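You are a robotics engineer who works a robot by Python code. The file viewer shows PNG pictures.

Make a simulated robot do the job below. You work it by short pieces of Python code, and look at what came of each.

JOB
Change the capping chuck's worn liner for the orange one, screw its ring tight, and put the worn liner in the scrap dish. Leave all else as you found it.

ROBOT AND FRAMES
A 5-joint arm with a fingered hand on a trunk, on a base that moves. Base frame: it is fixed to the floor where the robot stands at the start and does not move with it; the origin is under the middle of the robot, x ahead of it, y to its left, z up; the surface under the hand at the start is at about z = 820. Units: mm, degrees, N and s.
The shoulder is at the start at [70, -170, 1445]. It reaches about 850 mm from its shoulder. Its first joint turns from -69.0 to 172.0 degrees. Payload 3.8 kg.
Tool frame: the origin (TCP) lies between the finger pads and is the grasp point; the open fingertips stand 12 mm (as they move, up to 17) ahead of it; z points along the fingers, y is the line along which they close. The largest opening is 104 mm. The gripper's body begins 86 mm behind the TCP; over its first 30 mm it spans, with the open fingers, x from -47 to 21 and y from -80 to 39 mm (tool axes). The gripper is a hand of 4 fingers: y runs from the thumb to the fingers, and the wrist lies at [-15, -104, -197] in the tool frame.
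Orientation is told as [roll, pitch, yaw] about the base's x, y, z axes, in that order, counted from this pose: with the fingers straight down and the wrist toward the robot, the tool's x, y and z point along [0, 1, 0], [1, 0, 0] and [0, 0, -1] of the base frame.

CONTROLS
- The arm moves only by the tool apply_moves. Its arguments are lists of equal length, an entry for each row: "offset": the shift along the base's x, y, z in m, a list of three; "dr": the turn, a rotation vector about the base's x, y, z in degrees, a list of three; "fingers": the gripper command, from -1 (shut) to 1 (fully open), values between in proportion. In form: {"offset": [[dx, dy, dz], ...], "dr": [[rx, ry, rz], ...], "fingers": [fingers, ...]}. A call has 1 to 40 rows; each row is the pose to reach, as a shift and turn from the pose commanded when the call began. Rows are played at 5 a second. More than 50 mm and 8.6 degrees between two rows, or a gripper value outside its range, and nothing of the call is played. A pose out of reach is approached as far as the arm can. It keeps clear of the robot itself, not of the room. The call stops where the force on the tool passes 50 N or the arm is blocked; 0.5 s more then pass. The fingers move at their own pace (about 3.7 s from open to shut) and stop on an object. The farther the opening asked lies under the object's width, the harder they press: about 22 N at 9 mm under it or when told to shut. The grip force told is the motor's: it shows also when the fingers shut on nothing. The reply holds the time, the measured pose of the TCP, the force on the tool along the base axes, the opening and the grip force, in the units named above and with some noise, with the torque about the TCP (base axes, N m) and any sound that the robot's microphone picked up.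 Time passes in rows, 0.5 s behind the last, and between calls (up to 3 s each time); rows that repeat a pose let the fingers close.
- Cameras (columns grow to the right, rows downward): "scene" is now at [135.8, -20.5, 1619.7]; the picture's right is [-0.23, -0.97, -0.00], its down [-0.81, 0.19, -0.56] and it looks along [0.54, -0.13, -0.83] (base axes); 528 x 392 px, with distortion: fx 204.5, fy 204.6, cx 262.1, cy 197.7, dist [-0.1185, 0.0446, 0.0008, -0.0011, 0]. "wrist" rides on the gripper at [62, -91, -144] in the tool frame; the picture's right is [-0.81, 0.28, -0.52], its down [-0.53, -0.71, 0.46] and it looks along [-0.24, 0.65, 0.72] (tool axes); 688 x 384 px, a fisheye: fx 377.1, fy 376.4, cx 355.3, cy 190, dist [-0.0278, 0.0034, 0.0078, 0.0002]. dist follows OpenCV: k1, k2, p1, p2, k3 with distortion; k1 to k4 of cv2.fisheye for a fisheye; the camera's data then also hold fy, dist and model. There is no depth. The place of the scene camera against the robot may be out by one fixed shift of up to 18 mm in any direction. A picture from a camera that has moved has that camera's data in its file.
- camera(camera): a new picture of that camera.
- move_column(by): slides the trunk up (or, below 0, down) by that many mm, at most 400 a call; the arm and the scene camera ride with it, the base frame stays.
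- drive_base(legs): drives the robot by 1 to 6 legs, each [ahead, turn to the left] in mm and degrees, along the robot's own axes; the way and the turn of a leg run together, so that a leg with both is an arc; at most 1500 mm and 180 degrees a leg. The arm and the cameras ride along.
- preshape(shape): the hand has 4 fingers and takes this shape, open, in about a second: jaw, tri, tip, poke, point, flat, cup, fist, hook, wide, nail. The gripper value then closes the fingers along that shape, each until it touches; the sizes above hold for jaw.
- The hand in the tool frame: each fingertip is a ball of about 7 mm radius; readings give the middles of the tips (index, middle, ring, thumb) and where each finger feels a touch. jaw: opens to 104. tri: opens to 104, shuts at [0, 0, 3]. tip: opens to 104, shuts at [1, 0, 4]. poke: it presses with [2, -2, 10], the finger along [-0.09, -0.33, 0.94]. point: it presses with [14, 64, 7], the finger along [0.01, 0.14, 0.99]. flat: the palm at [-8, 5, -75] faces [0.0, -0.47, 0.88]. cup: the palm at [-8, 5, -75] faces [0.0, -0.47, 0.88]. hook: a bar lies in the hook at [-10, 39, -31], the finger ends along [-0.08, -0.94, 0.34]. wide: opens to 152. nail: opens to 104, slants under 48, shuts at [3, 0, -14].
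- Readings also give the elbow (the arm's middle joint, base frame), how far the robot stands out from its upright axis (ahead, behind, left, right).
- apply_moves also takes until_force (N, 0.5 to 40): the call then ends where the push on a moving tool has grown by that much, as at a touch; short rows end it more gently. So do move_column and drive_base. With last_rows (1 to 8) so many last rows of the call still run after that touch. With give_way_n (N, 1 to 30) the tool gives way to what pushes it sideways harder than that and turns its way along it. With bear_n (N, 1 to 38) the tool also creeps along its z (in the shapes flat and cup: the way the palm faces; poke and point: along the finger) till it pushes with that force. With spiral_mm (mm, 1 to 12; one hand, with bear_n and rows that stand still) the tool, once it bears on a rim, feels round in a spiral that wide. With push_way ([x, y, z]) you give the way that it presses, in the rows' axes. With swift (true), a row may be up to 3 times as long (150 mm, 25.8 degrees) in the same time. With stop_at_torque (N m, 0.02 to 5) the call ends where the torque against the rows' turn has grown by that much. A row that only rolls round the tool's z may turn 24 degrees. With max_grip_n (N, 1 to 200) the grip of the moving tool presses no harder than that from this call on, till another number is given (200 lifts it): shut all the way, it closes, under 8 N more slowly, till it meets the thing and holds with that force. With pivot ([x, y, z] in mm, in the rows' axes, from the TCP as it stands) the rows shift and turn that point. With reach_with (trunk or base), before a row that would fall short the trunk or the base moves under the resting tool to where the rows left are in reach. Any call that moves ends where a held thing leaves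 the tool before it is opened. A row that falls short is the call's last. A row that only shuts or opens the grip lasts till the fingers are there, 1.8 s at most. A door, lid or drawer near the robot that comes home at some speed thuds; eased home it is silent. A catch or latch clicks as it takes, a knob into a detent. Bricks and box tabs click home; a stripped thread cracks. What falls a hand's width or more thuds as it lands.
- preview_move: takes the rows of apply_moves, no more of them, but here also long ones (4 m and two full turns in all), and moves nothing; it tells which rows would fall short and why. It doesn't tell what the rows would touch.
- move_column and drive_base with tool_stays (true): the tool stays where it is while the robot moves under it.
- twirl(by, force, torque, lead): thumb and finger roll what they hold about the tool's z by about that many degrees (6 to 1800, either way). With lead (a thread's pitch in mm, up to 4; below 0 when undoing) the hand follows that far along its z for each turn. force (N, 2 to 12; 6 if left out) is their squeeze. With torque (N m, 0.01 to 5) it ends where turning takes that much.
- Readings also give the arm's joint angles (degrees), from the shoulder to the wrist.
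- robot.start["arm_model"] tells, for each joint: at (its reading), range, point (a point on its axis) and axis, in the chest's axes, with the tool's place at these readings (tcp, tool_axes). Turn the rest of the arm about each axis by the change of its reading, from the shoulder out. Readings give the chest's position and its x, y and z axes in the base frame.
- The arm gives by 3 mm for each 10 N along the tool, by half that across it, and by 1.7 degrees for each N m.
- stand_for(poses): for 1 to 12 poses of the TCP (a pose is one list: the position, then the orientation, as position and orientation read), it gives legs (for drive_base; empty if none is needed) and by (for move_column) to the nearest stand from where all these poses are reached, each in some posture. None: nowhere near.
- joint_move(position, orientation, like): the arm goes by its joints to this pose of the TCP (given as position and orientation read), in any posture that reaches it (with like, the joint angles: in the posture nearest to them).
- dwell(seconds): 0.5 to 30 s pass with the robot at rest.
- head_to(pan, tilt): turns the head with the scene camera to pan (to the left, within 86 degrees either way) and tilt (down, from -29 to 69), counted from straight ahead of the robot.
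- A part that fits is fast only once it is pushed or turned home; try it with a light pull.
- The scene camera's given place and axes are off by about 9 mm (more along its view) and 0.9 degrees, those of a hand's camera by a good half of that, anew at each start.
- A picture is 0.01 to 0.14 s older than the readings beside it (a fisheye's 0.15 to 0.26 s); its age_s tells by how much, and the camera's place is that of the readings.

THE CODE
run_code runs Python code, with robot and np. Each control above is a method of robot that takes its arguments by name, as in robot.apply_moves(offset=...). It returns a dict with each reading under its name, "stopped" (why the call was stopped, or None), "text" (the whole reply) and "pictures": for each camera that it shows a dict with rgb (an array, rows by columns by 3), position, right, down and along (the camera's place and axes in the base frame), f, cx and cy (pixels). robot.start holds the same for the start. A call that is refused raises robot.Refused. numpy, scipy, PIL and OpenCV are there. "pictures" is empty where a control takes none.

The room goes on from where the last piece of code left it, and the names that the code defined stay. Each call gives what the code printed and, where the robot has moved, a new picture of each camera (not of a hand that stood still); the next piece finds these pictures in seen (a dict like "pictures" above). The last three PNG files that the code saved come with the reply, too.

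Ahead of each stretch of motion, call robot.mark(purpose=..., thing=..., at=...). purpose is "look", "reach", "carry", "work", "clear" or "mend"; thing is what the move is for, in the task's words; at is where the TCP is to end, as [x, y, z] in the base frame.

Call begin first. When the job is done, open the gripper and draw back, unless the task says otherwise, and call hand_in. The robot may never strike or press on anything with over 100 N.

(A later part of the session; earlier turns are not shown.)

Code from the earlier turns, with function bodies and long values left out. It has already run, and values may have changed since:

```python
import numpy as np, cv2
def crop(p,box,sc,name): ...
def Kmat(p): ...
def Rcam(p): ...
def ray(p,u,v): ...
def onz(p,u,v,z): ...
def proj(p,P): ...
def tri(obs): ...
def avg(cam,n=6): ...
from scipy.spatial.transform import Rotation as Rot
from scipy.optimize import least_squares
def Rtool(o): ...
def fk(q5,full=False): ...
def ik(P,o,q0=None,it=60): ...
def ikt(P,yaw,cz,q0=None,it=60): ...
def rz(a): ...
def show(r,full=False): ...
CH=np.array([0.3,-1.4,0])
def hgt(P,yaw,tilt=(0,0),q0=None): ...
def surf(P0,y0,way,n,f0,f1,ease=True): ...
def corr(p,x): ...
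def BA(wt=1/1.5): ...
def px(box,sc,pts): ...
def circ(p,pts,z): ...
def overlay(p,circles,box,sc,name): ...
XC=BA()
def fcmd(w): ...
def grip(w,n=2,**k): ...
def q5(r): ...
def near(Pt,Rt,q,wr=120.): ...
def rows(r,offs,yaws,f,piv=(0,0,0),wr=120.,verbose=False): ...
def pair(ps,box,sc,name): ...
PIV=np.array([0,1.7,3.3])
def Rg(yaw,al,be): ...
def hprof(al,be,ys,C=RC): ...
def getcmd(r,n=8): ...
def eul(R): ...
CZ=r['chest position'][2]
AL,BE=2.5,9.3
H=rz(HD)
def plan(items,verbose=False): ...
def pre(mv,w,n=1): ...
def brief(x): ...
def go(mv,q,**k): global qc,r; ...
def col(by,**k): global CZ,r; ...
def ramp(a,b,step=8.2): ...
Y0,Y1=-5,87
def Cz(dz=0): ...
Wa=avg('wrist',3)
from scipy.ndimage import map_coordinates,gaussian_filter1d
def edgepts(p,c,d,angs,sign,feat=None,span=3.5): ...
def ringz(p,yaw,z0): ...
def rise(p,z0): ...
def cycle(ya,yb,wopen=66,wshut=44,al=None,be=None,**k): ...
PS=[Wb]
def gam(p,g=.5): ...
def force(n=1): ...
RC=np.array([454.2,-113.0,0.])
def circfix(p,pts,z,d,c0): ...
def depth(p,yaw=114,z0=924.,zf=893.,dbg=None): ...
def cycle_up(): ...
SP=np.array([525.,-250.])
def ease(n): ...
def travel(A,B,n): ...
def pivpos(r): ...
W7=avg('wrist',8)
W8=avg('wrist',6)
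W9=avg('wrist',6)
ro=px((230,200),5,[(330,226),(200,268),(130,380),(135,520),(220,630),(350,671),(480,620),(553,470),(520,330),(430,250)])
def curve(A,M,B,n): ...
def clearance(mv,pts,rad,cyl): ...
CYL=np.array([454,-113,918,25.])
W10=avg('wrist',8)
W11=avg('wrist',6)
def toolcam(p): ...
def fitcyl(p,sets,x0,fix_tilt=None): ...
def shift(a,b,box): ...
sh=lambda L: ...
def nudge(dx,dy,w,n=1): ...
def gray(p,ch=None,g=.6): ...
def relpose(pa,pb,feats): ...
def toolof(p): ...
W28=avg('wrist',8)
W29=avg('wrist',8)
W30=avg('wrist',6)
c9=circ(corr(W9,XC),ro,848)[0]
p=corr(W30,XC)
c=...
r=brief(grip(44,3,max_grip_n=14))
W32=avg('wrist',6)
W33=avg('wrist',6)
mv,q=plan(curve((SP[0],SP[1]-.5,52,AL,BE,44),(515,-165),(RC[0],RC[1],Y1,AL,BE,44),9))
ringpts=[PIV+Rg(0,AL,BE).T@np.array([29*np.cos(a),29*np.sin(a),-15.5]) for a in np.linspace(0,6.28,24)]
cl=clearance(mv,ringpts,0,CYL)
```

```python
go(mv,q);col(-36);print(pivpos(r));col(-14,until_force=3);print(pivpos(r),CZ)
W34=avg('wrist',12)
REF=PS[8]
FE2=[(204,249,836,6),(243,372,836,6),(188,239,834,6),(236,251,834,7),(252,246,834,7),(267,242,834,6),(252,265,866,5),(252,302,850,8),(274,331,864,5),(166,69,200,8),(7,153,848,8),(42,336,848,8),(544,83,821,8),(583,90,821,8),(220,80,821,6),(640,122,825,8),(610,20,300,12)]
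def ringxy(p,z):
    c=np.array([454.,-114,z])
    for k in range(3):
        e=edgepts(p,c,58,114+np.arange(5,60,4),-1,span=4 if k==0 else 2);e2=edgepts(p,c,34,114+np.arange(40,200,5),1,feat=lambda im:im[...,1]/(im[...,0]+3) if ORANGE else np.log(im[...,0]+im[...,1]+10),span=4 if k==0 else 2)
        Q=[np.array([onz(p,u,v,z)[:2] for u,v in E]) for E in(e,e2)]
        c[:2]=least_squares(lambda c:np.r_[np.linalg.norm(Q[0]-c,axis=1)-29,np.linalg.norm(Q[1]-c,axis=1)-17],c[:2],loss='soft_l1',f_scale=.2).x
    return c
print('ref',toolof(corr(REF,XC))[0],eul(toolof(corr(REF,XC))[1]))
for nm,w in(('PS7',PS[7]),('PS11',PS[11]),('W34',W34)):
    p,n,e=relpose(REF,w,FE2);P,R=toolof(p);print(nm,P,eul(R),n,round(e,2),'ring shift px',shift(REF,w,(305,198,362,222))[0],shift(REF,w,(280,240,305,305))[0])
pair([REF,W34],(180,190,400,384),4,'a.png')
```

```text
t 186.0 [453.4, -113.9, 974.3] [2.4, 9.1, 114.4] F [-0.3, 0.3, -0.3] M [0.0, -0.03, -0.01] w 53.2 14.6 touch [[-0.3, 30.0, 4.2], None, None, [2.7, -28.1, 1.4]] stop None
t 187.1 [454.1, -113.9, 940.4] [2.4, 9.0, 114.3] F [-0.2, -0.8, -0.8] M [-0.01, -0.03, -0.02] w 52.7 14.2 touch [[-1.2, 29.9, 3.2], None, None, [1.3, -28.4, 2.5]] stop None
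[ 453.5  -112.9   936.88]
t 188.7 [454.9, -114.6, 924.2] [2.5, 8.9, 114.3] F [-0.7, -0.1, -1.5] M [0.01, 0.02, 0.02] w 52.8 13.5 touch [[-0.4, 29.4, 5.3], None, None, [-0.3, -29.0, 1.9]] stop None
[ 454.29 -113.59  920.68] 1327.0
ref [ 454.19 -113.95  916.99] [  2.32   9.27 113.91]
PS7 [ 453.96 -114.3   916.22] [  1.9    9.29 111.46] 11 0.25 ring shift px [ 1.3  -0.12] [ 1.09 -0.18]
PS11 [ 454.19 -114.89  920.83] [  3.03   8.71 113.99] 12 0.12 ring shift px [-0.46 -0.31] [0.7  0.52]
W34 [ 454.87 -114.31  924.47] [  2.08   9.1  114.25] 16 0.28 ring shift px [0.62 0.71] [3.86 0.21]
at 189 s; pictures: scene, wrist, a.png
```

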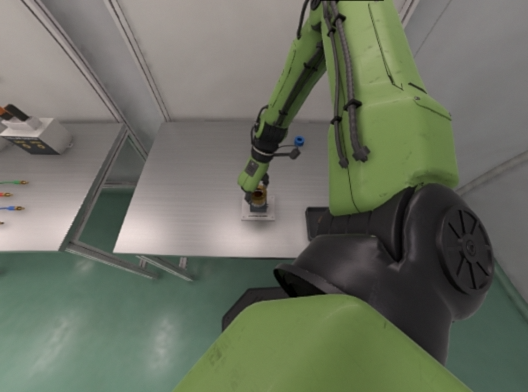

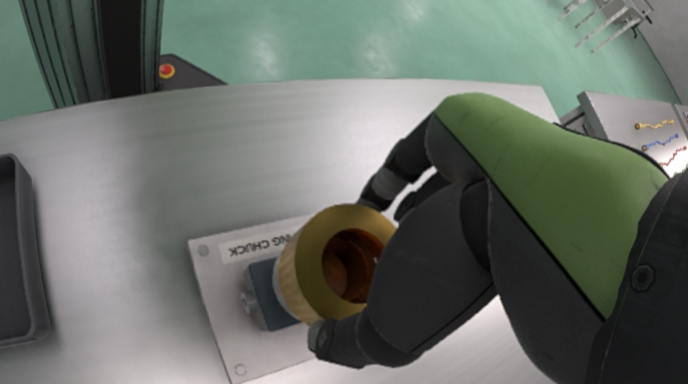

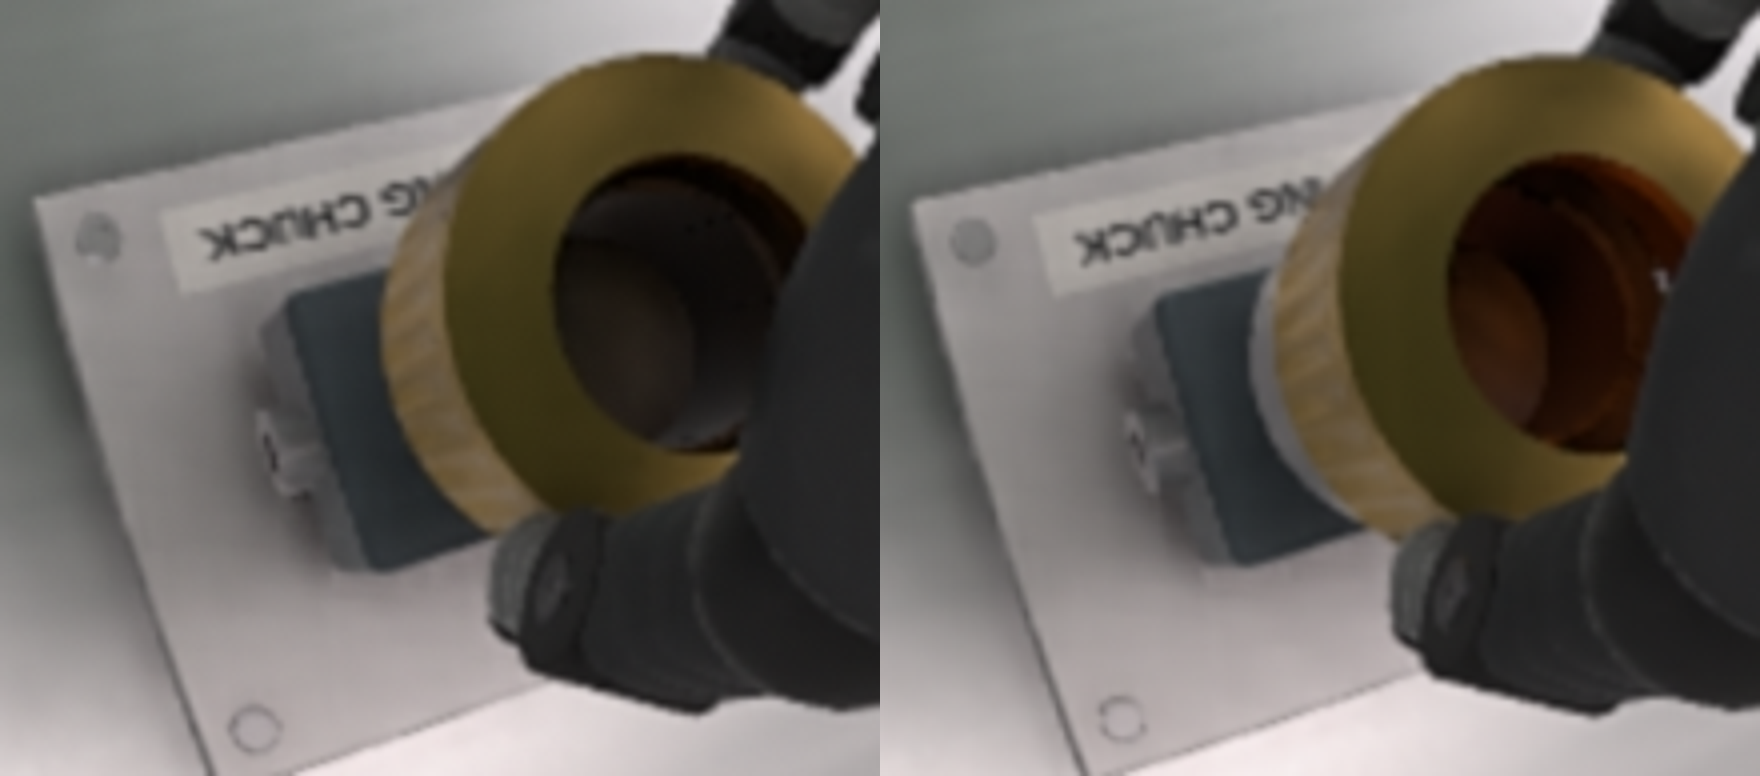

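```python
def ringfit(w,p,c0,yaw=114,dbg=None):
    """ring pose (top centre, tilt) in the base frame from edges; p = camera with pose"""
    im=w['rgb'].astype(float);G=np.log(im[...,1]+6);Yl=(im[...,0]+im[...,1])/2/(im[...,2]+8)
    x=np.r_[c0,0,0];specs=[(0,58,np.arange(-25,55,4),G,1),(0,34,np.arange(10,215,5),G,1),(26,58,np.arange(65,165,4),Yl,-1)]
    for it in range(4):
        span=3.5 if it==0 else 1.5;Rr=Rot.from_rotvec(np.radians([x[3],x[4],0])).as_matrix();E=[]
        for dz,d,angs,F,sg in specs:
            out=[]
            for a in np.radians(angs+yaw):
                rr=d/2+np.linspace(-span,span,41);uv=proj(p,x[:3]+np.c_[rr*np.cos(a),rr*np.sin(a),-dz+0*rr]@Rr.T)
                g=sg*gaussian_filter1d(map_coordinates(F,[uv[:,1],uv[:,0]],order=1),3,order=1);i=g.argmax()
                if 2<i<38:out.append(ray(p,*uv[i]))
            E.append(np.array(out))
        def f(x):
            n=Rot.from_rotvec(np.radians([x[3],x[4],0])).as_matrix()[:,2];o=p['position'];e=[x[3:5]*.15]
            for D,(dz,d,*_) in zip(E,specs):
                c=x[:3]-n*dz;Q=o+D*(((c-o)@n)/(D@n))[:,None];e.append(np.linalg.norm(Q-c,axis=1)-d/2)
            return np.concatenate(e)
        z=least_squares(f,x,loss='soft_l1',f_scale=.2);x=z.x
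    if dbg:
        pp=dict(p);pp['rgb']=w['rgb'];overlay(pp,[(*x[:3],58),(*x[:3],34),(x[0],x[1],x[2]-26,58)],(260,190,410,350),6,dbg)
    return x,round(np.abs(z.fun).mean(),2)
for nm,w,z0 in(('PS0',PS[0],920),('PS4',PS[4],922),('PS6',PS[6],923),('REF',REF,923),('PS9',PS[9],924),('PS10',PS[10],924),('W34',W34,931)):
    p,n,e=relpose(REF,w,FE2);print(nm,ringfit(w,p,[454.5,-113.5,z0],dbg='a.png'),n)
```

```text
PS0 (array([ 454.42, -115.82,  924.57,   -1.38,   -0.92]), np.float64(0.22)) 16
PS4 (array([ 454.49, -115.47,  925.49,   -1.23,   -0.54]), np.float64(0.22)) 13
PS6 (array([ 454.46, -115.44,  926.69,   -1.64,   -0.89]), np.float64(0.28)) 14
REF (array([ 454.54, -115.8 ,  928.39,   -1.37,   -0.91]), np.float64(0.25)) 16
PS9 (array([ 454.42, -115.79,  928.65,   -1.38,   -1.12]), np.float64(0.26)) 14
PS10 (array([ 454.67, -115.63,  928.92,   -1.3 ,   -0.91]), np.float64(0.28)) 14
W34 (array([ 456.21, -114.36,  934.8 ,   -0.63,   -0.78]), np.float64(0.19)) 16
at 189 s; pictures: a.png
```

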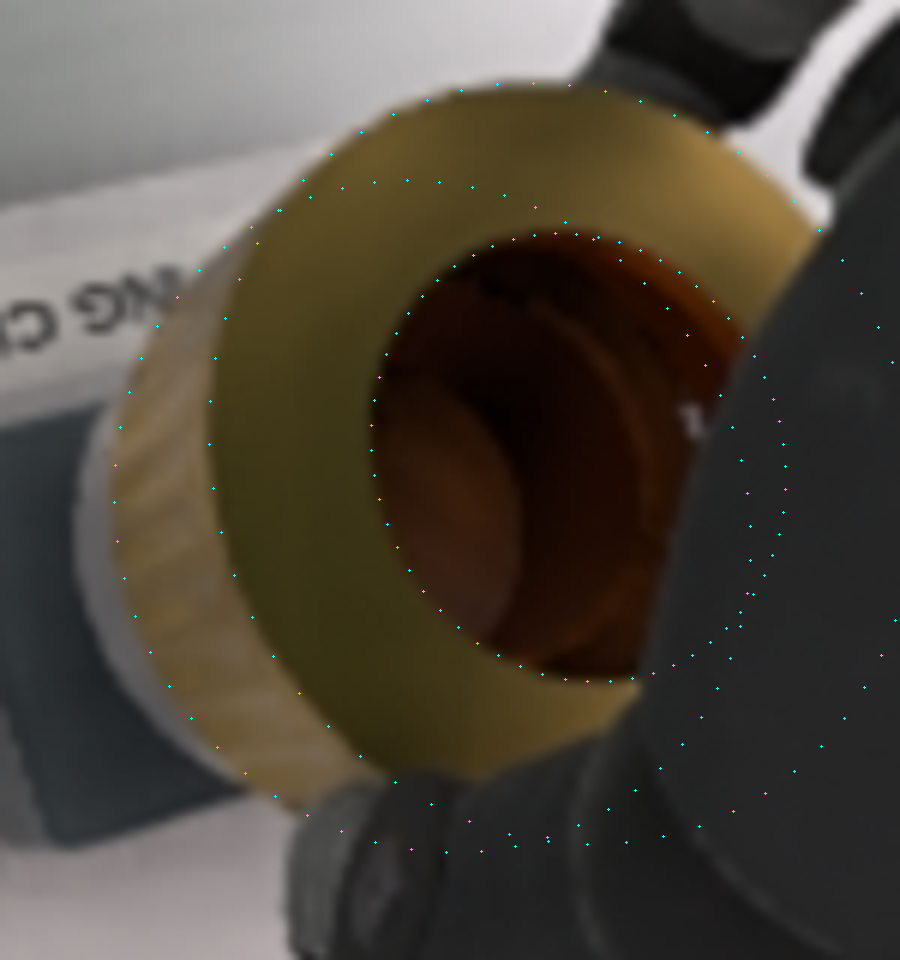

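```python
def ringpose(z0,n=10):
    w=avg('wrist',n);p,k,e=relpose(REF,w,FE2);x,res=ringfit(w,p,[454.5,-115,z0]);print('ring',x,res,k,'hand',toolof(p)[0]);return x,w
mv,q=nudge(-1.7,-1.3,44);print(mv);go(mv,q)
x,W35=ringpose(933)
if np.linalg.norm(x[:2]-[454.5,-115.65])<1.0:
    col(-9,until_force=5);x,W36=ringpose(929);crop(W36,(180,190,400,384),4,'a.png')
```

```text
{'offset': [[-0.0017, -0.0013, -0.001906656100322462]], 'dr': [[0, 0, 0]], 'fingers': [-0.15384615384615385]}
t 189.3 [452.9, -114.2, 922.8] [2.5, 8.9, 114.3] F [-0.2, -0.4, -0.9] M [0.02, 0.01, 0.0] w 52.8 14.2 touch [[-0.1, 29.6, 5.1], None, None, [0.4, -28.9, 2.0]] stop None
ring [ 454.83 -115.59  934.1    -0.63   -0.54] 0.24 13 hand [ 453.99 -114.96  923.49]
t 190.5 [452.8, -114.1, 916.3] [2.5, 8.8, 114.4] F [0.0, 0.1, -0.8] M [0.08, 0.06, 0.04] w 53.3 13.9 touch [[-1.5, 31.5, 5.1], None, None, [0.2, -28.4, 2.1]] stop the force on the tool changed by as much as was asked; the commanded pose is now the measured one
ring [ 454.55 -115.14  928.43   -0.52   -0.66] 0.32 14 hand [ 453.13 -115.35  918.07]
at 191 s; pictures: scene, wrist, a.png
```

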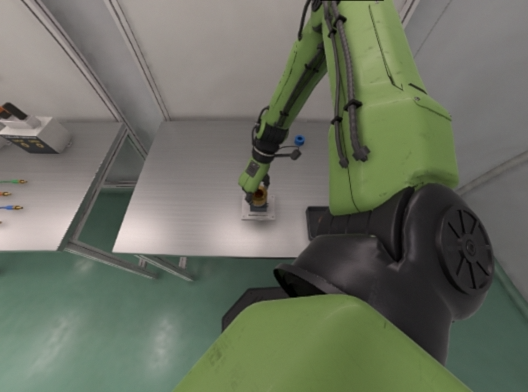

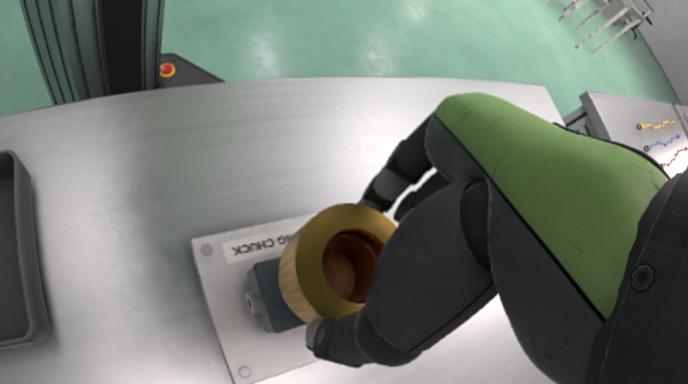

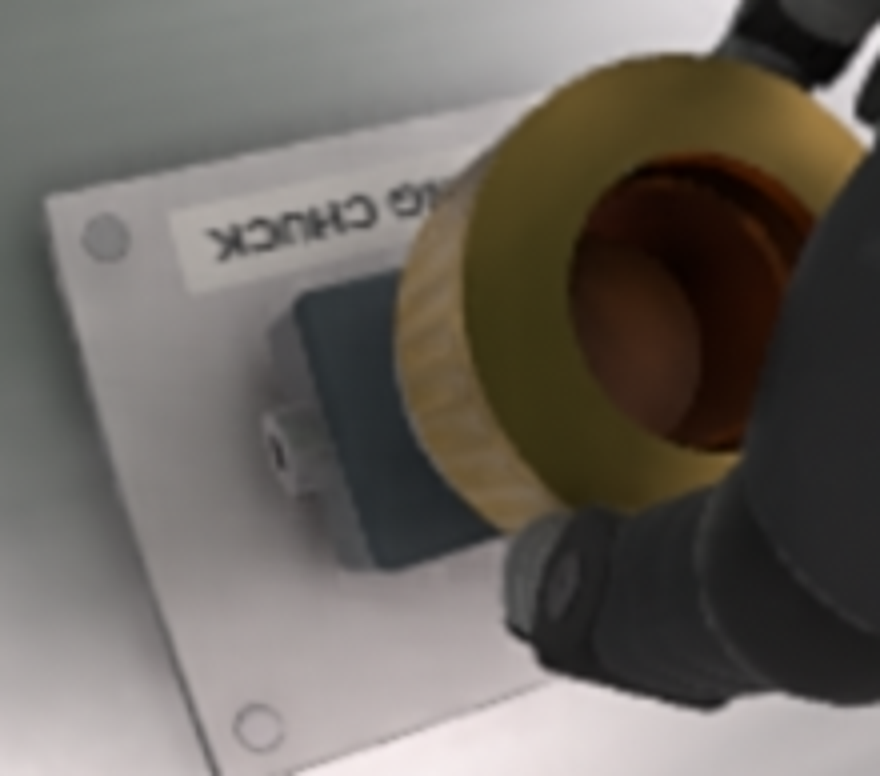

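```python
qc=q5(r).copy();PIV0=PIV.copy()
pc,Rc=fk(qc);Pn=H@pc+CH+[0,0,CZ];Rn=H@Rc;pv=Pn+Rn@PIV;print(pv,CZ,CZ-pv[2])
PIV=PIV+Rn.T@np.r_[RC[:2]-pv[:2],0];print(PIV,hprof(AL,BE,[87,70,50,30,10,-5]))
assert np.linalg.norm(PIV-PIV0)<3.5
robot.mark(purpose='work',thing="screw the chuck's ring tight",at=[453,-114,913])
col(-1.5)
HM=float(np.mean(hprof(AL,BE,[87,70,50,30,10,-5])))
mv,q=plan([(Cz(),y,AL,BE,44) for y in ramp(Y1,Y0,7)],True)
go(mv,q,stop_at_torque=.35);PIV=PIV0.copy();HM=405.6;TIN=92
W37=avg('wrist',8);pair([Wa,W37],(200,170,410,384),4,'a.png')
```

```text
[ 452.3  -114.2   914.31] 1319.9 405.591447870582
[-2.22  2.    3.16] [407.5  405.93 407.32 407.26 404.16 404.12]
t 191.3 [452.7, -114.2, 915.9] [2.5, 8.8, 114.4] F [0.4, 2.2, 1.3] M [0.14, 0.06, 0.04] w 52.9 13.9 touch [[-0.4, 31.5, 4.8], None, None, [-0.1, -28.7, 1.7]] stop None
83.7 tcp [ 452.76 -115.13  915.92] dev [-0.02 -0.03  0.04] [-62.76 130.18 109.04  18.57  53.93]
77.1 tcp [ 452.42 -115.18  916.19] dev [-0.13 -0.25  0.3 ] [-61.85 128.02 110.55  15.17  58.41]
70.6 tcp [ 452.19 -115.02  916.25] dev [-0.15 -0.3   0.36] [-61.03 125.92 112.03  11.66  62.88]
64.0 tcp [ 452.06 -114.7   916.14] dev [-0.1  -0.2   0.26] [-60.3  123.93 113.52   7.98  67.36]
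57.4 tcp [ 451.99 -114.28  915.91] dev [-0.01 -0.02  0.03] [-59.67 122.09 115.05   4.1   71.87]
50.9 tcp [ 451.95 -113.81  915.64] dev [ 0.08  0.19 -0.24] [-59.16 120.43 116.65  -0.04  76.42]
44.3 tcp [ 451.91 -113.37  915.43] dev [ 0.14  0.35 -0.45] [-58.76 119.   118.31  -4.45  81.08]
37.7 tcp [ 451.84 -113.04  915.38] dev [ 0.13  0.4  -0.51] [-58.5  117.86 120.03  -9.08  85.9 ]
31.1 tcp [ 451.75 -112.88  915.54] dev [ 0.08  0.27 -0.35] [-58.41 117.07 121.75 -13.83  91.  ]
24.6 tcp [ 451.67 -112.86  915.89] dev [-0. -0.  0.] [-58.51 116.75 123.41 -18.57  96.5 ]
18.0 tcp [ 451.65 -112.9   916.32] dev [-0.05 -0.33  0.44] [-58.86 117.04 124.97 -23.24 102.54]
11.4 tcp [ 451.71 -112.85  916.68] dev [-0.05 -0.57  0.79] [-59.52 118.04 126.4  -27.87 109.29]
4.9 tcp [ 451.87 -112.61  916.79] dev [ 0.   -0.59  0.9 ] [-60.54 119.82 127.75 -32.56 116.79]
-1.7 tcp [ 452.05 -112.13  916.55] dev [ 0.06 -0.38  0.66] [-61.9  122.2  129.03 -37.38 124.92]
-5.0 tcp [ 452.12 -111.85  916.31] dev [ 0.05 -0.22  0.42] [-62.69 123.51 129.66 -39.83 129.13]
t 195.0 [452.6, -111.6, 917.5] [2.5, 9.2, 22.1] F [2.2, -1.8, 0.1] M [0.06, -0.19, 0.06] w 52.4 14.6 touch [[-0.7, 29.9, 5.1], None, None, [0.3, -28.8, 2.8]] stop None
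at 195 s; pictures: scene, wrist, a.png
```

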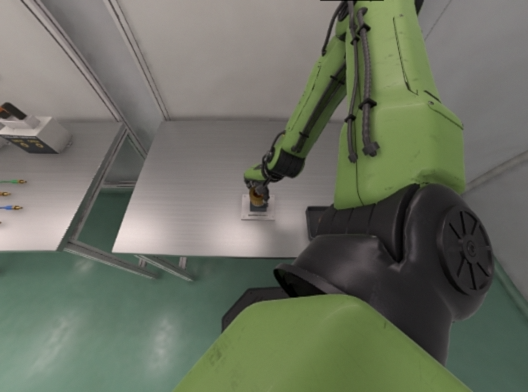

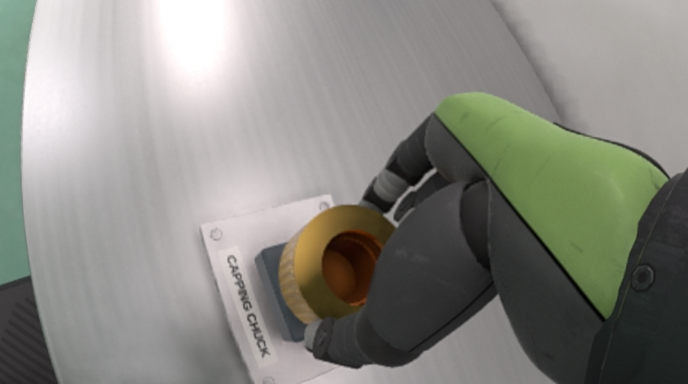

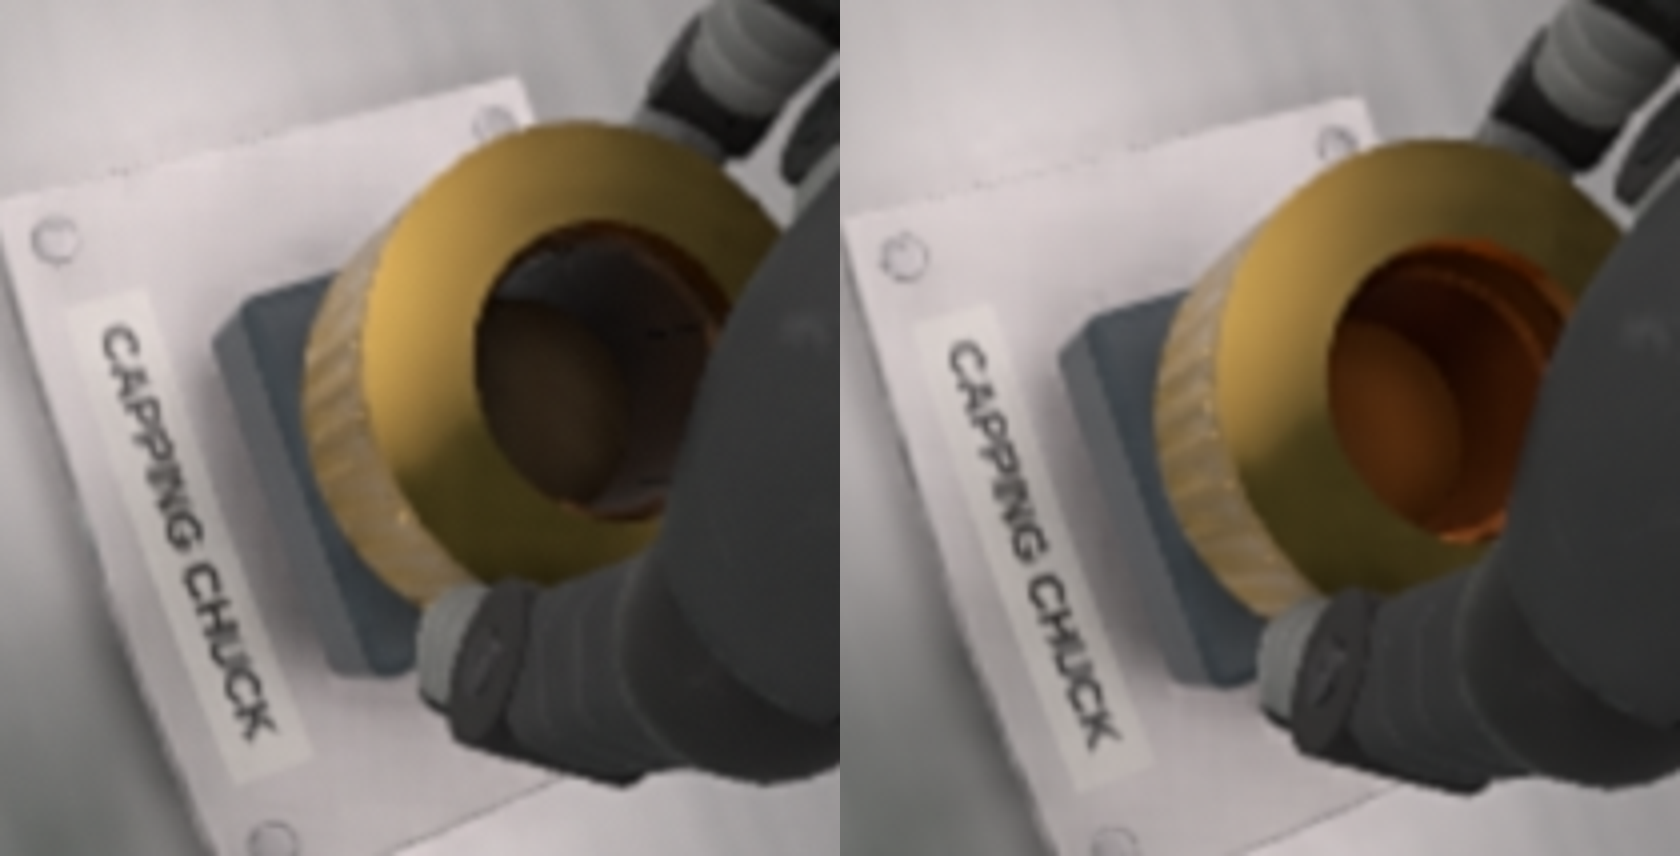

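```python
FE3=[(216,234,836,6),(200,223,834,6),(330,195,834,5),(323,205,836,4),(232,264,834,7),(242,292,834,7),(253,322,834,7),(263,348,834,7),(260,251,866,5),(284,338,836,5),(267,377,836,5),(30,283,821,8)]
def ringpose22(w,z0):
    p,k,e=relpose(W37,w,FE3[:-1]);x,res=ringfit(w,p,[452.5,-114,z0],yaw=22);print('ring',x,res,k,round(e,2));return x
ringpose22(Wa,923);ringpose22(W37,927)
PT_=[W37]
for i in range(3):
    cycle(Y1,Y0,stop_at_torque=.45);TIN+=92;W=avg('wrist',8);PT_.append(W);print(TIN);ringpose22(W,926)
    if r['stopped'] or np.linalg.norm(r['wrist_force'])>10:break
pair([gam(p,.6) for p in (Wa,PT_[0],PT_[-1])],(300,220,380,315),7,'a.png')
```

```text
ring [ 450.97 -112.7   922.99    0.18    0.52] 0.21 10 0.09
ring [ 450.84 -113.37  927.98    0.69    0.31] 0.31 11 0.06
t 202.4 [453.5, -113.1, 916.5] [2.7, 9.4, 22.3] F [0.4, -1.3, 0.5] M [0.06, -0.1, 0.03] w 52.4 14.0 touch [[0.3, 30.4, 5.1], None, None, [-1.0, -29.1, 1.8]] stop None
184
ring [ 451.03 -112.94  927.84    0.39    0.46] 0.32 9 0.12
t 209.9 [453.5, -113.1, 916.3] [2.5, 9.2, 22.2] F [0.0, -1.8, -0.3] M [0.02, -0.1, 0.02] w 52.7 14.3 touch [[-0.5, 30.5, 4.5], None, None, [-0.3, -29.3, 2.0]] stop None
276
ring [ 450.76 -112.86  927.49    0.7     0.13] 0.31 10 0.15
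t 217.3 [454.6, -113.1, 915.4] [2.8, 9.4, 22.5] F [0.4, -1.0, -0.1] M [0.02, -0.07, 0.04] w 52.5 13.9 touch [[0.3, 30.0, 4.7], None, None, [-0.2, -29.0, 1.8]] stop None
368
ring [ 450.89 -112.65  926.4     0.25    0.17] 0.33 9 0.12
at 217 s; pictures: scene, wrist, a.png
```

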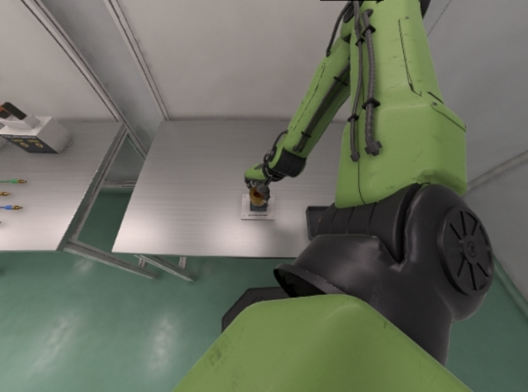

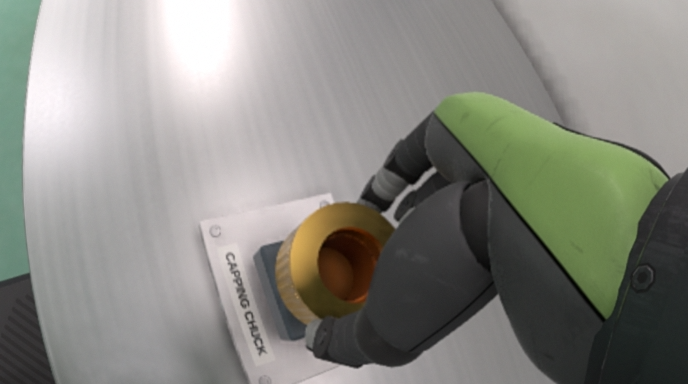

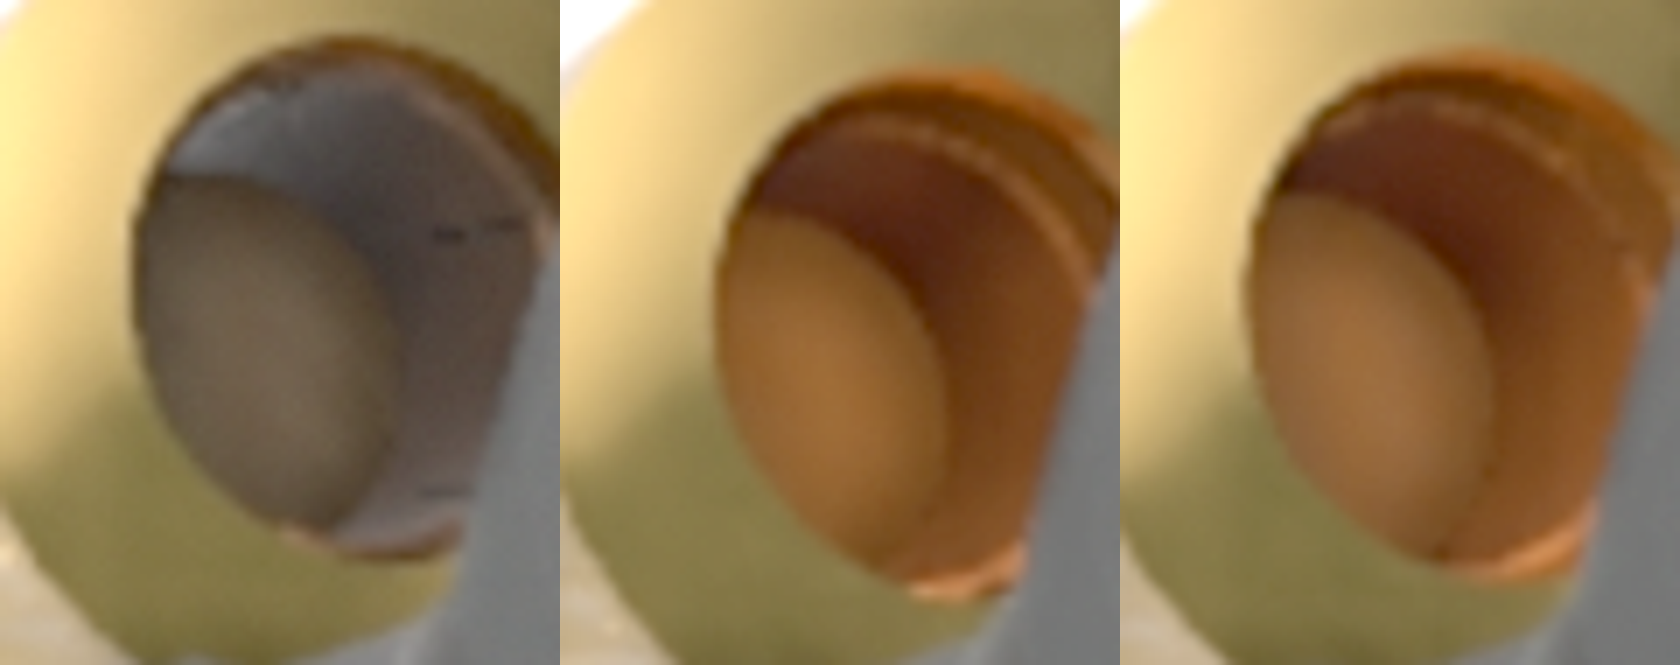

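```python
col(-2)
for i in range(6):
    cycle(Y1,Y0,stop_at_torque=.45);TIN+=92;W=avg('wrist',8);PT_.append(W);print(TIN);ringpose22(W,925)
    if r['stopped'] or np.linalg.norm(r['wrist_force'])>10 or abs(r['moment'][2])>.2:break
pair([gam(p,.6) for p in (Wa,PT_[3],PT_[-1])],(300,220,380,315),7,'a.png')
```

```text
t 217.8 [454.0, -113.6, 914.3] [2.8, 9.3, 22.6] F [0.7, -2.9, 3.6] M [0.02, -0.06, 0.02] w 52.2 14.2 touch [[-0.2, 30.3, 4.7], None, None, [0.5, -29.3, 2.0]] stop None
t 226.8 [454.9, -114.2, 915.1] [2.6, 9.5, 22.4] F [2.2, -1.4, 0.2] M [0.01, -0.13, 0.02] w 52.1 14.2 touch [[-0.1, 29.7, 3.8], None, None, [1.1, -29.0, 2.2]] stop None
460
ring [ 450.89 -112.92  925.91    0.81    0.29] 0.3 9 0.14
t 234.2 [453.8, -113.3, 915.7] [2.4, 9.5, 22.2] F [2.8, 0.9, -0.2] M [0.04, -0.08, 0.08] w 52.1 13.6 touch [[-0.7, 30.1, 4.6], None, None, [-0.3, -29.6, 2.1]] stop None
552
ring [ 451.09 -113.03  926.19    0.56    0.45] 0.29 10 0.13
t 241.6 [453.8, -113.7, 915.9] [2.8, 9.1, 22.4] F [2.2, 1.7, 0.1] M [0.06, -0.12, 0.07] w 52.3 13.9 touch [[-0.3, 29.4, 5.8], None, None, [0.1, -28.9, 2.2]] stop None
644
ring [ 451.04 -112.69  925.37    0.59    0.36] 0.31 9 0.13
t 249.1 [453.5, -113.0, 914.8] [2.6, 9.3, 22.2] F [-0.4, -1.4, -0.5] M [0.03, -0.06, 0.07] w 51.5 13.8 touch [[-1.7, 30.7, 4.3], None, None, [0.5, -29.0, 1.7]] stop None
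736
ring [ 450.93 -112.78  925.32    0.54   -0.  ] 0.31 9 0.14
t 256.5 [453.9, -112.6, 915.3] [2.7, 9.3, 22.1] F [2.8, 1.8, 0.3] M [0.06, -0.11, 0.02] w 52.3 14.0 touch [[-0.2, 30.3, 4.7], None, None, [-1.2, -28.9, 2.2]] stop None
828
ring [ 451.34 -112.7   924.41    0.18    0.68] 0.3 9 0.13
t 263.8 [453.8, -112.9, 914.5] [2.6, 9.3, 22.1] F [2.8, -1.2, -0.2] M [-0.01, -0.11, 0.03] w 52.4 14.4 touch [[0.0, 30.1, 4.2], None, None, [0.1, -29.3, 2.1]] stop None
920
ring [ 451.34 -112.62  923.55    0.25    0.64] 0.31 9 0.18
at 264 s; pictures: scene, wrist, a.png
```

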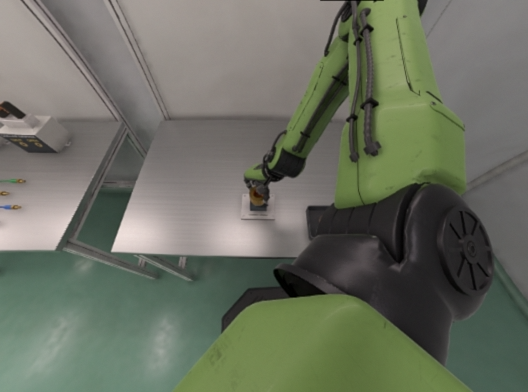

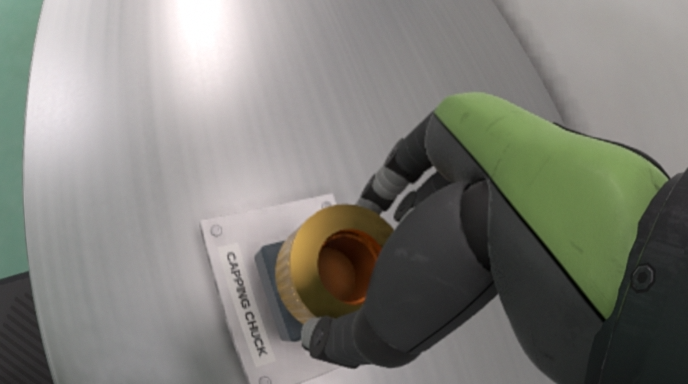

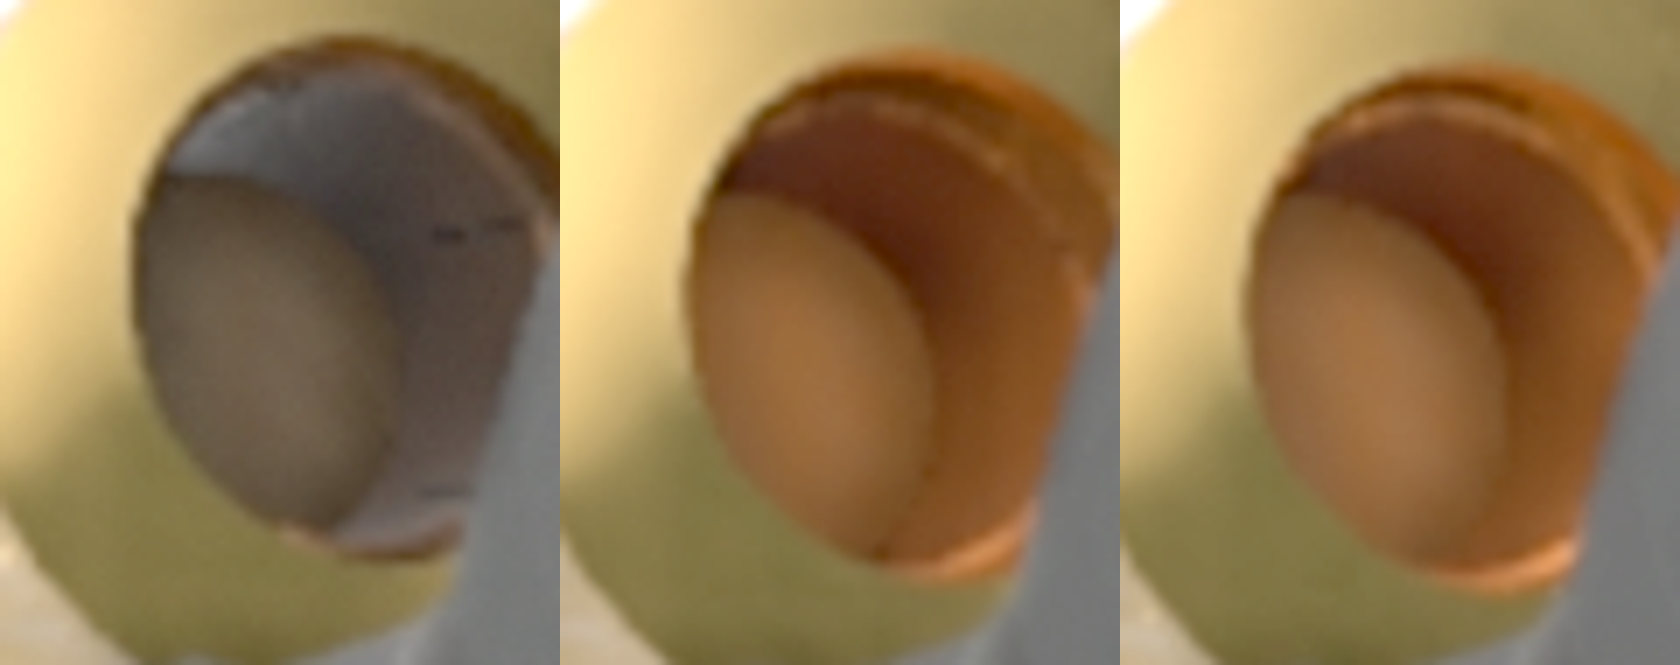

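```python
col(-2)
def regrip(y_from,y_to):
    mv,q=plan([(Cz(),y,AL,BE,66) for y in ramp(y_from,y_to)]+[(Cz(),y_to,AL,BE,30)]*2);return go(pre(mv,66),q,max_grip_n=200)
regrip(Y0,Y1)
mv,q=plan([(Cz(),y,AL,BE,30) for y in ramp(Y1,Y0,6)]);go(mv,q,stop_at_torque=.3)
if r['stopped'] is None and abs(r['moment'][2])<.2:
    TIN+=92;regrip(Y0,Y1)
    mv,q=plan([(Cz(),y,AL,BE,30) for y in ramp(Y1,Y0,4)]);go(mv,q,stop_at_torque=.3)
print(TIN,r['text']);W38=avg('wrist',8);crop(W38,(200,170,410,384),4,'a.png')
```

```text
t 264.2 [453.8, -113.0, 914.1] [2.6, 9.3, 22.2] F [2.9, -0.7, 1.9] M [0.1, -0.11, 0.01] w 52.4 14.5 touch [[0.8, 30.0, 4.0], None, None, [0.4, -28.7, 1.4]] stop None
t 269.5 [454.4, -112.1, 912.7] [2.5, 9.5, 114.2] F [0.04, 1.95, 0.28] M [0.08, 0.09, 0.03] w 50.2 21.8 touch [[1.0, 30.6, 4.6], None, None, [-0.7, -29.3, 2.1]] stop None
t 273.3 [453.8, -113.8, 911.3] [2.6, 9.3, 22.4] F [3.7, 2.4, -0.5] M [0.03, -0.11, 0.02] w 49.6 22.6 touch [[0.8, 31.6, 4.3], None, None, [-0.7, -29.3, 1.3]] stop None
t 278.6 [454.8, -114.2, 913.2] [2.3, 9.2, 114.2] F [0.41, 1.19, -0.09] M [0.15, 0.06, -0.02] w 49.2 21.6 touch [[-0.4, 31.4, 4.8], None, None, [-0.8, -29.4, 1.5]] stop None
t 283.8 [454.5, -113.3, 911.1] [2.8, 9.0, 22.5] F [2.3, 0.1, 0.6] M [0.06, -0.08, 0.11] w 49.0 21.9 touch [[0.1, 29.4, 4.7], None, None, [-0.5, -29.2, 1.5]] stop None
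1012 time_s: 283.8
position: [454.5, -113.3, 911.1]
orientation: [2.8, 9.0, 22.5]
wrist_force: [2.3, 0.1, 0.6]
moment: [0.06, -0.08, 0.11]
gripper_width: 49.0
finger_force: 21.9
shape: tip
fingertips: [[0.2, 33.5, 3.9], [-8.7, -2.3, -59.2], [-24.5, -5.5, -66.8], [-1.4, -34.0, 3.5]]
touch: [[0.1, 29.4, 4.7], -, -, [-0.5, -29.2, 1.5]]
joint angles: [-61.9, 121.6, 0.0, 129.6, 0.0, -39.4, 127.1]
elbow: [424.5, -302.7, 1371.2]
joints allow a turn about the tool's z of: [0.0, -30.0]
trunk travel left (down, up): [-767.0, 173.0]
robot x, y, heading: [1.5, 0.8, 26.9]
stands out: [413.0, 272.0, 309.0, 540.0]
chest position: [2.0, 0.1, 1313.9]
chest axes: [[0.8923, 0.4515, -0.0003], [-0.4515, 0.8923, 0.0006], [0.0006, -0.0004, 1.0]]
head pan, tilt: [-48.0, 60.1]
at 284 s; pictures: scene, wrist, a.png
```

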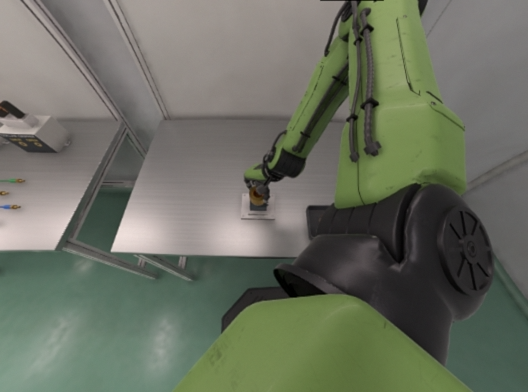

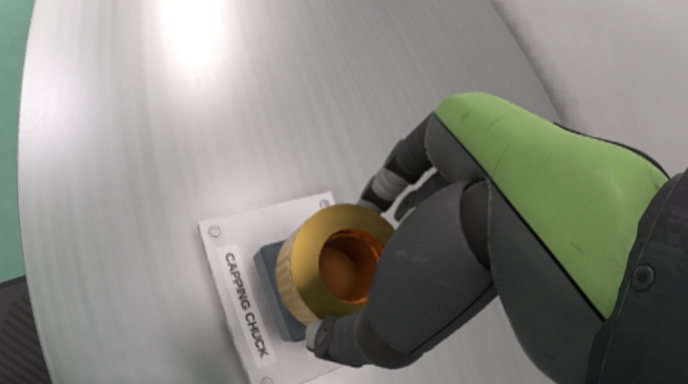

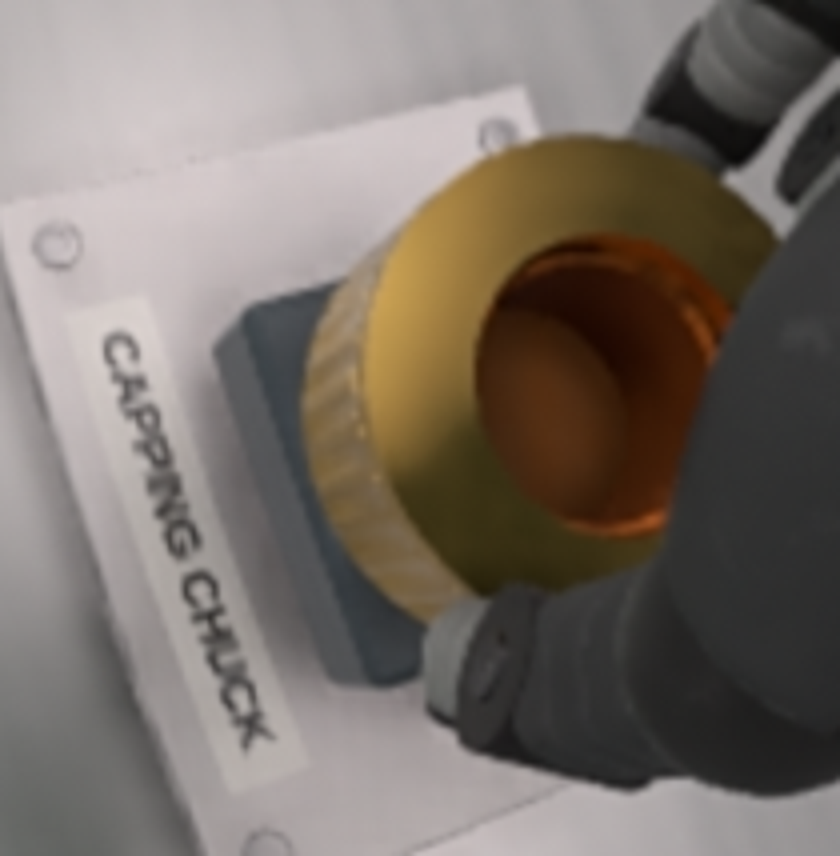

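```python
TIN=1104;regrip(Y0,55);Wt0=avg('wrist',8)
mv,q=plan([(Cz(),y,AL,BE,30) for y in ramp(55,Y0,2.2)]);go(mv,q,stop_at_torque=.5)
print(r['fingertips']);Wt1=avg('wrist',8);pair([Wt0,Wt1],(230,180,410,384),5,'a.png')
```

```text
t 288.3 [453.1, -113.1, 912.9] [2.7, 9.3, 82.3] F [0.03, 1.49, 0.2] M [0.1, -0.04, 0.01] w 50.0 21.6 touch [[-0.3, 29.7, 4.8], None, None, [0.4, -29.5, 1.9]] stop None
t 292.7 [453.9, -111.6, 913.2] [3.0, 9.0, 61.3] F [2.4, 0.7, 0.3] M [0.12, 0.1, 0.58] w 47.3 22.2 touch [[-1.1, 28.3, 3.9], None, None, [0.8, -29.3, 2.5]] stop stopped in row 12: the torque grew by the amount asked; the commanded pose is now the measured one
   ! stopped in row 12 : the torque grew by the amount asked; the commanded pose is now the measured one
[[-0.5, 34.3, 4.1], [-8.1, -1.6, -59.6], [-26.1, -4.6, -65.9], [0.3, -34.7, 3.3]]
at 293 s; pictures: scene, wrist, a.png
```

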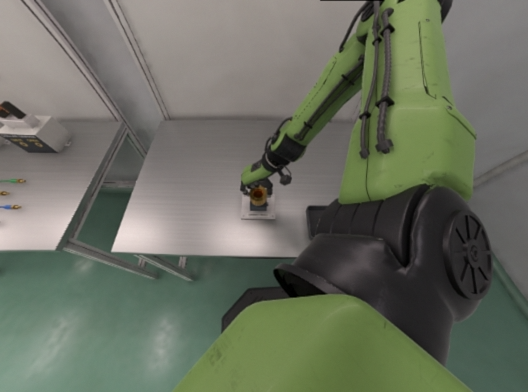

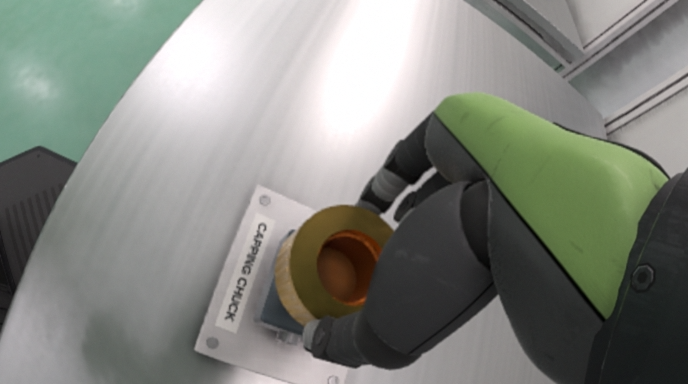

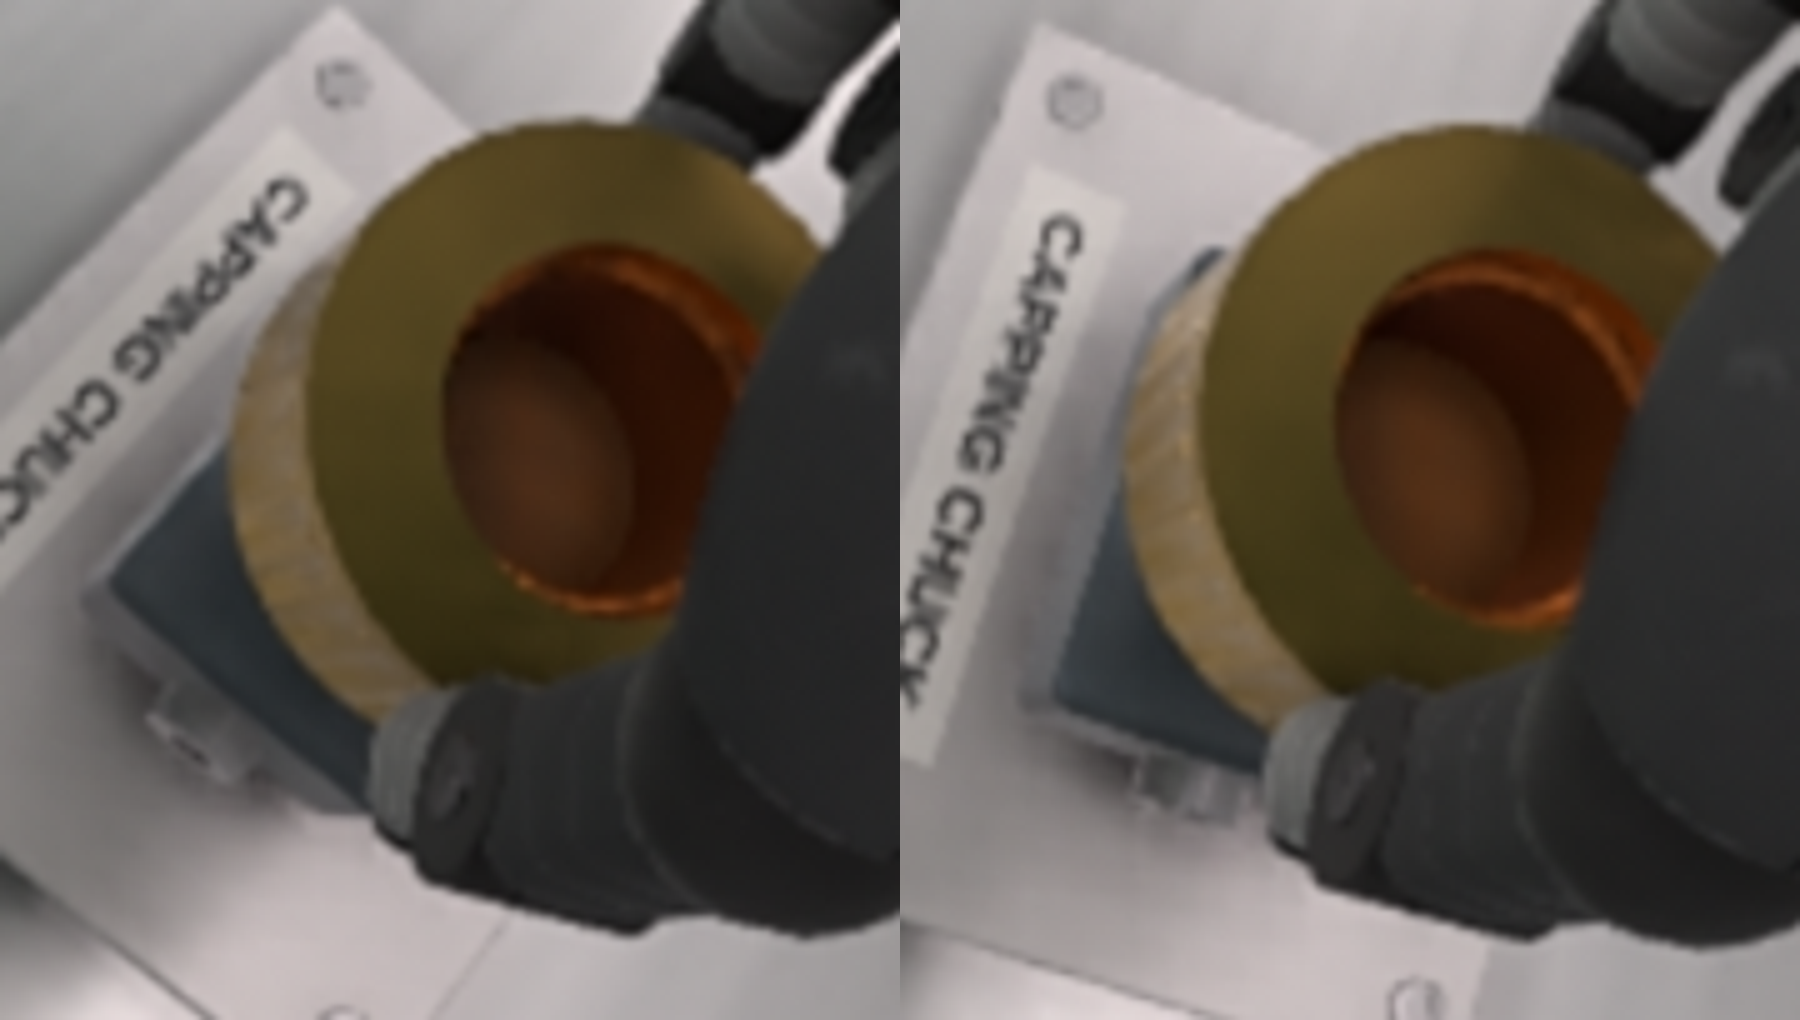

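```python
qc=q5(r).copy();ys=-np.arange(1,8)*1.0
mv=rows(r,[[0,0,0]]*len(ys),ys,fcmd(30),piv=PIV)
r=brief(robot.apply_moves(**mv,stop_at_torque=.22));qc=q5(r).copy();print(r['fingertips'])
Wt2=avg('wrist',8);pair([Wt1,Wt2],(230,180,410,384),5,'a.png')
```

```text
t 295.8 [454.0, -112.1, 913.6] [3.1, 8.9, 54.5] F [-0.3, 3.4, 1.1] M [0.27, -0.01, 0.72] w 47.8 22.2 touch [[-2.7, 30.3, 3.7], None, None, [0.9, -29.4, 2.1]] stop None
[[-1.2, 34.1, 3.1], [-8.1, -1.6, -59.6], [-26.1, -4.6, -65.9], [-1.0, -34.1, 3.0]]
at 296 s; pictures: scene, wrist, a.png
```

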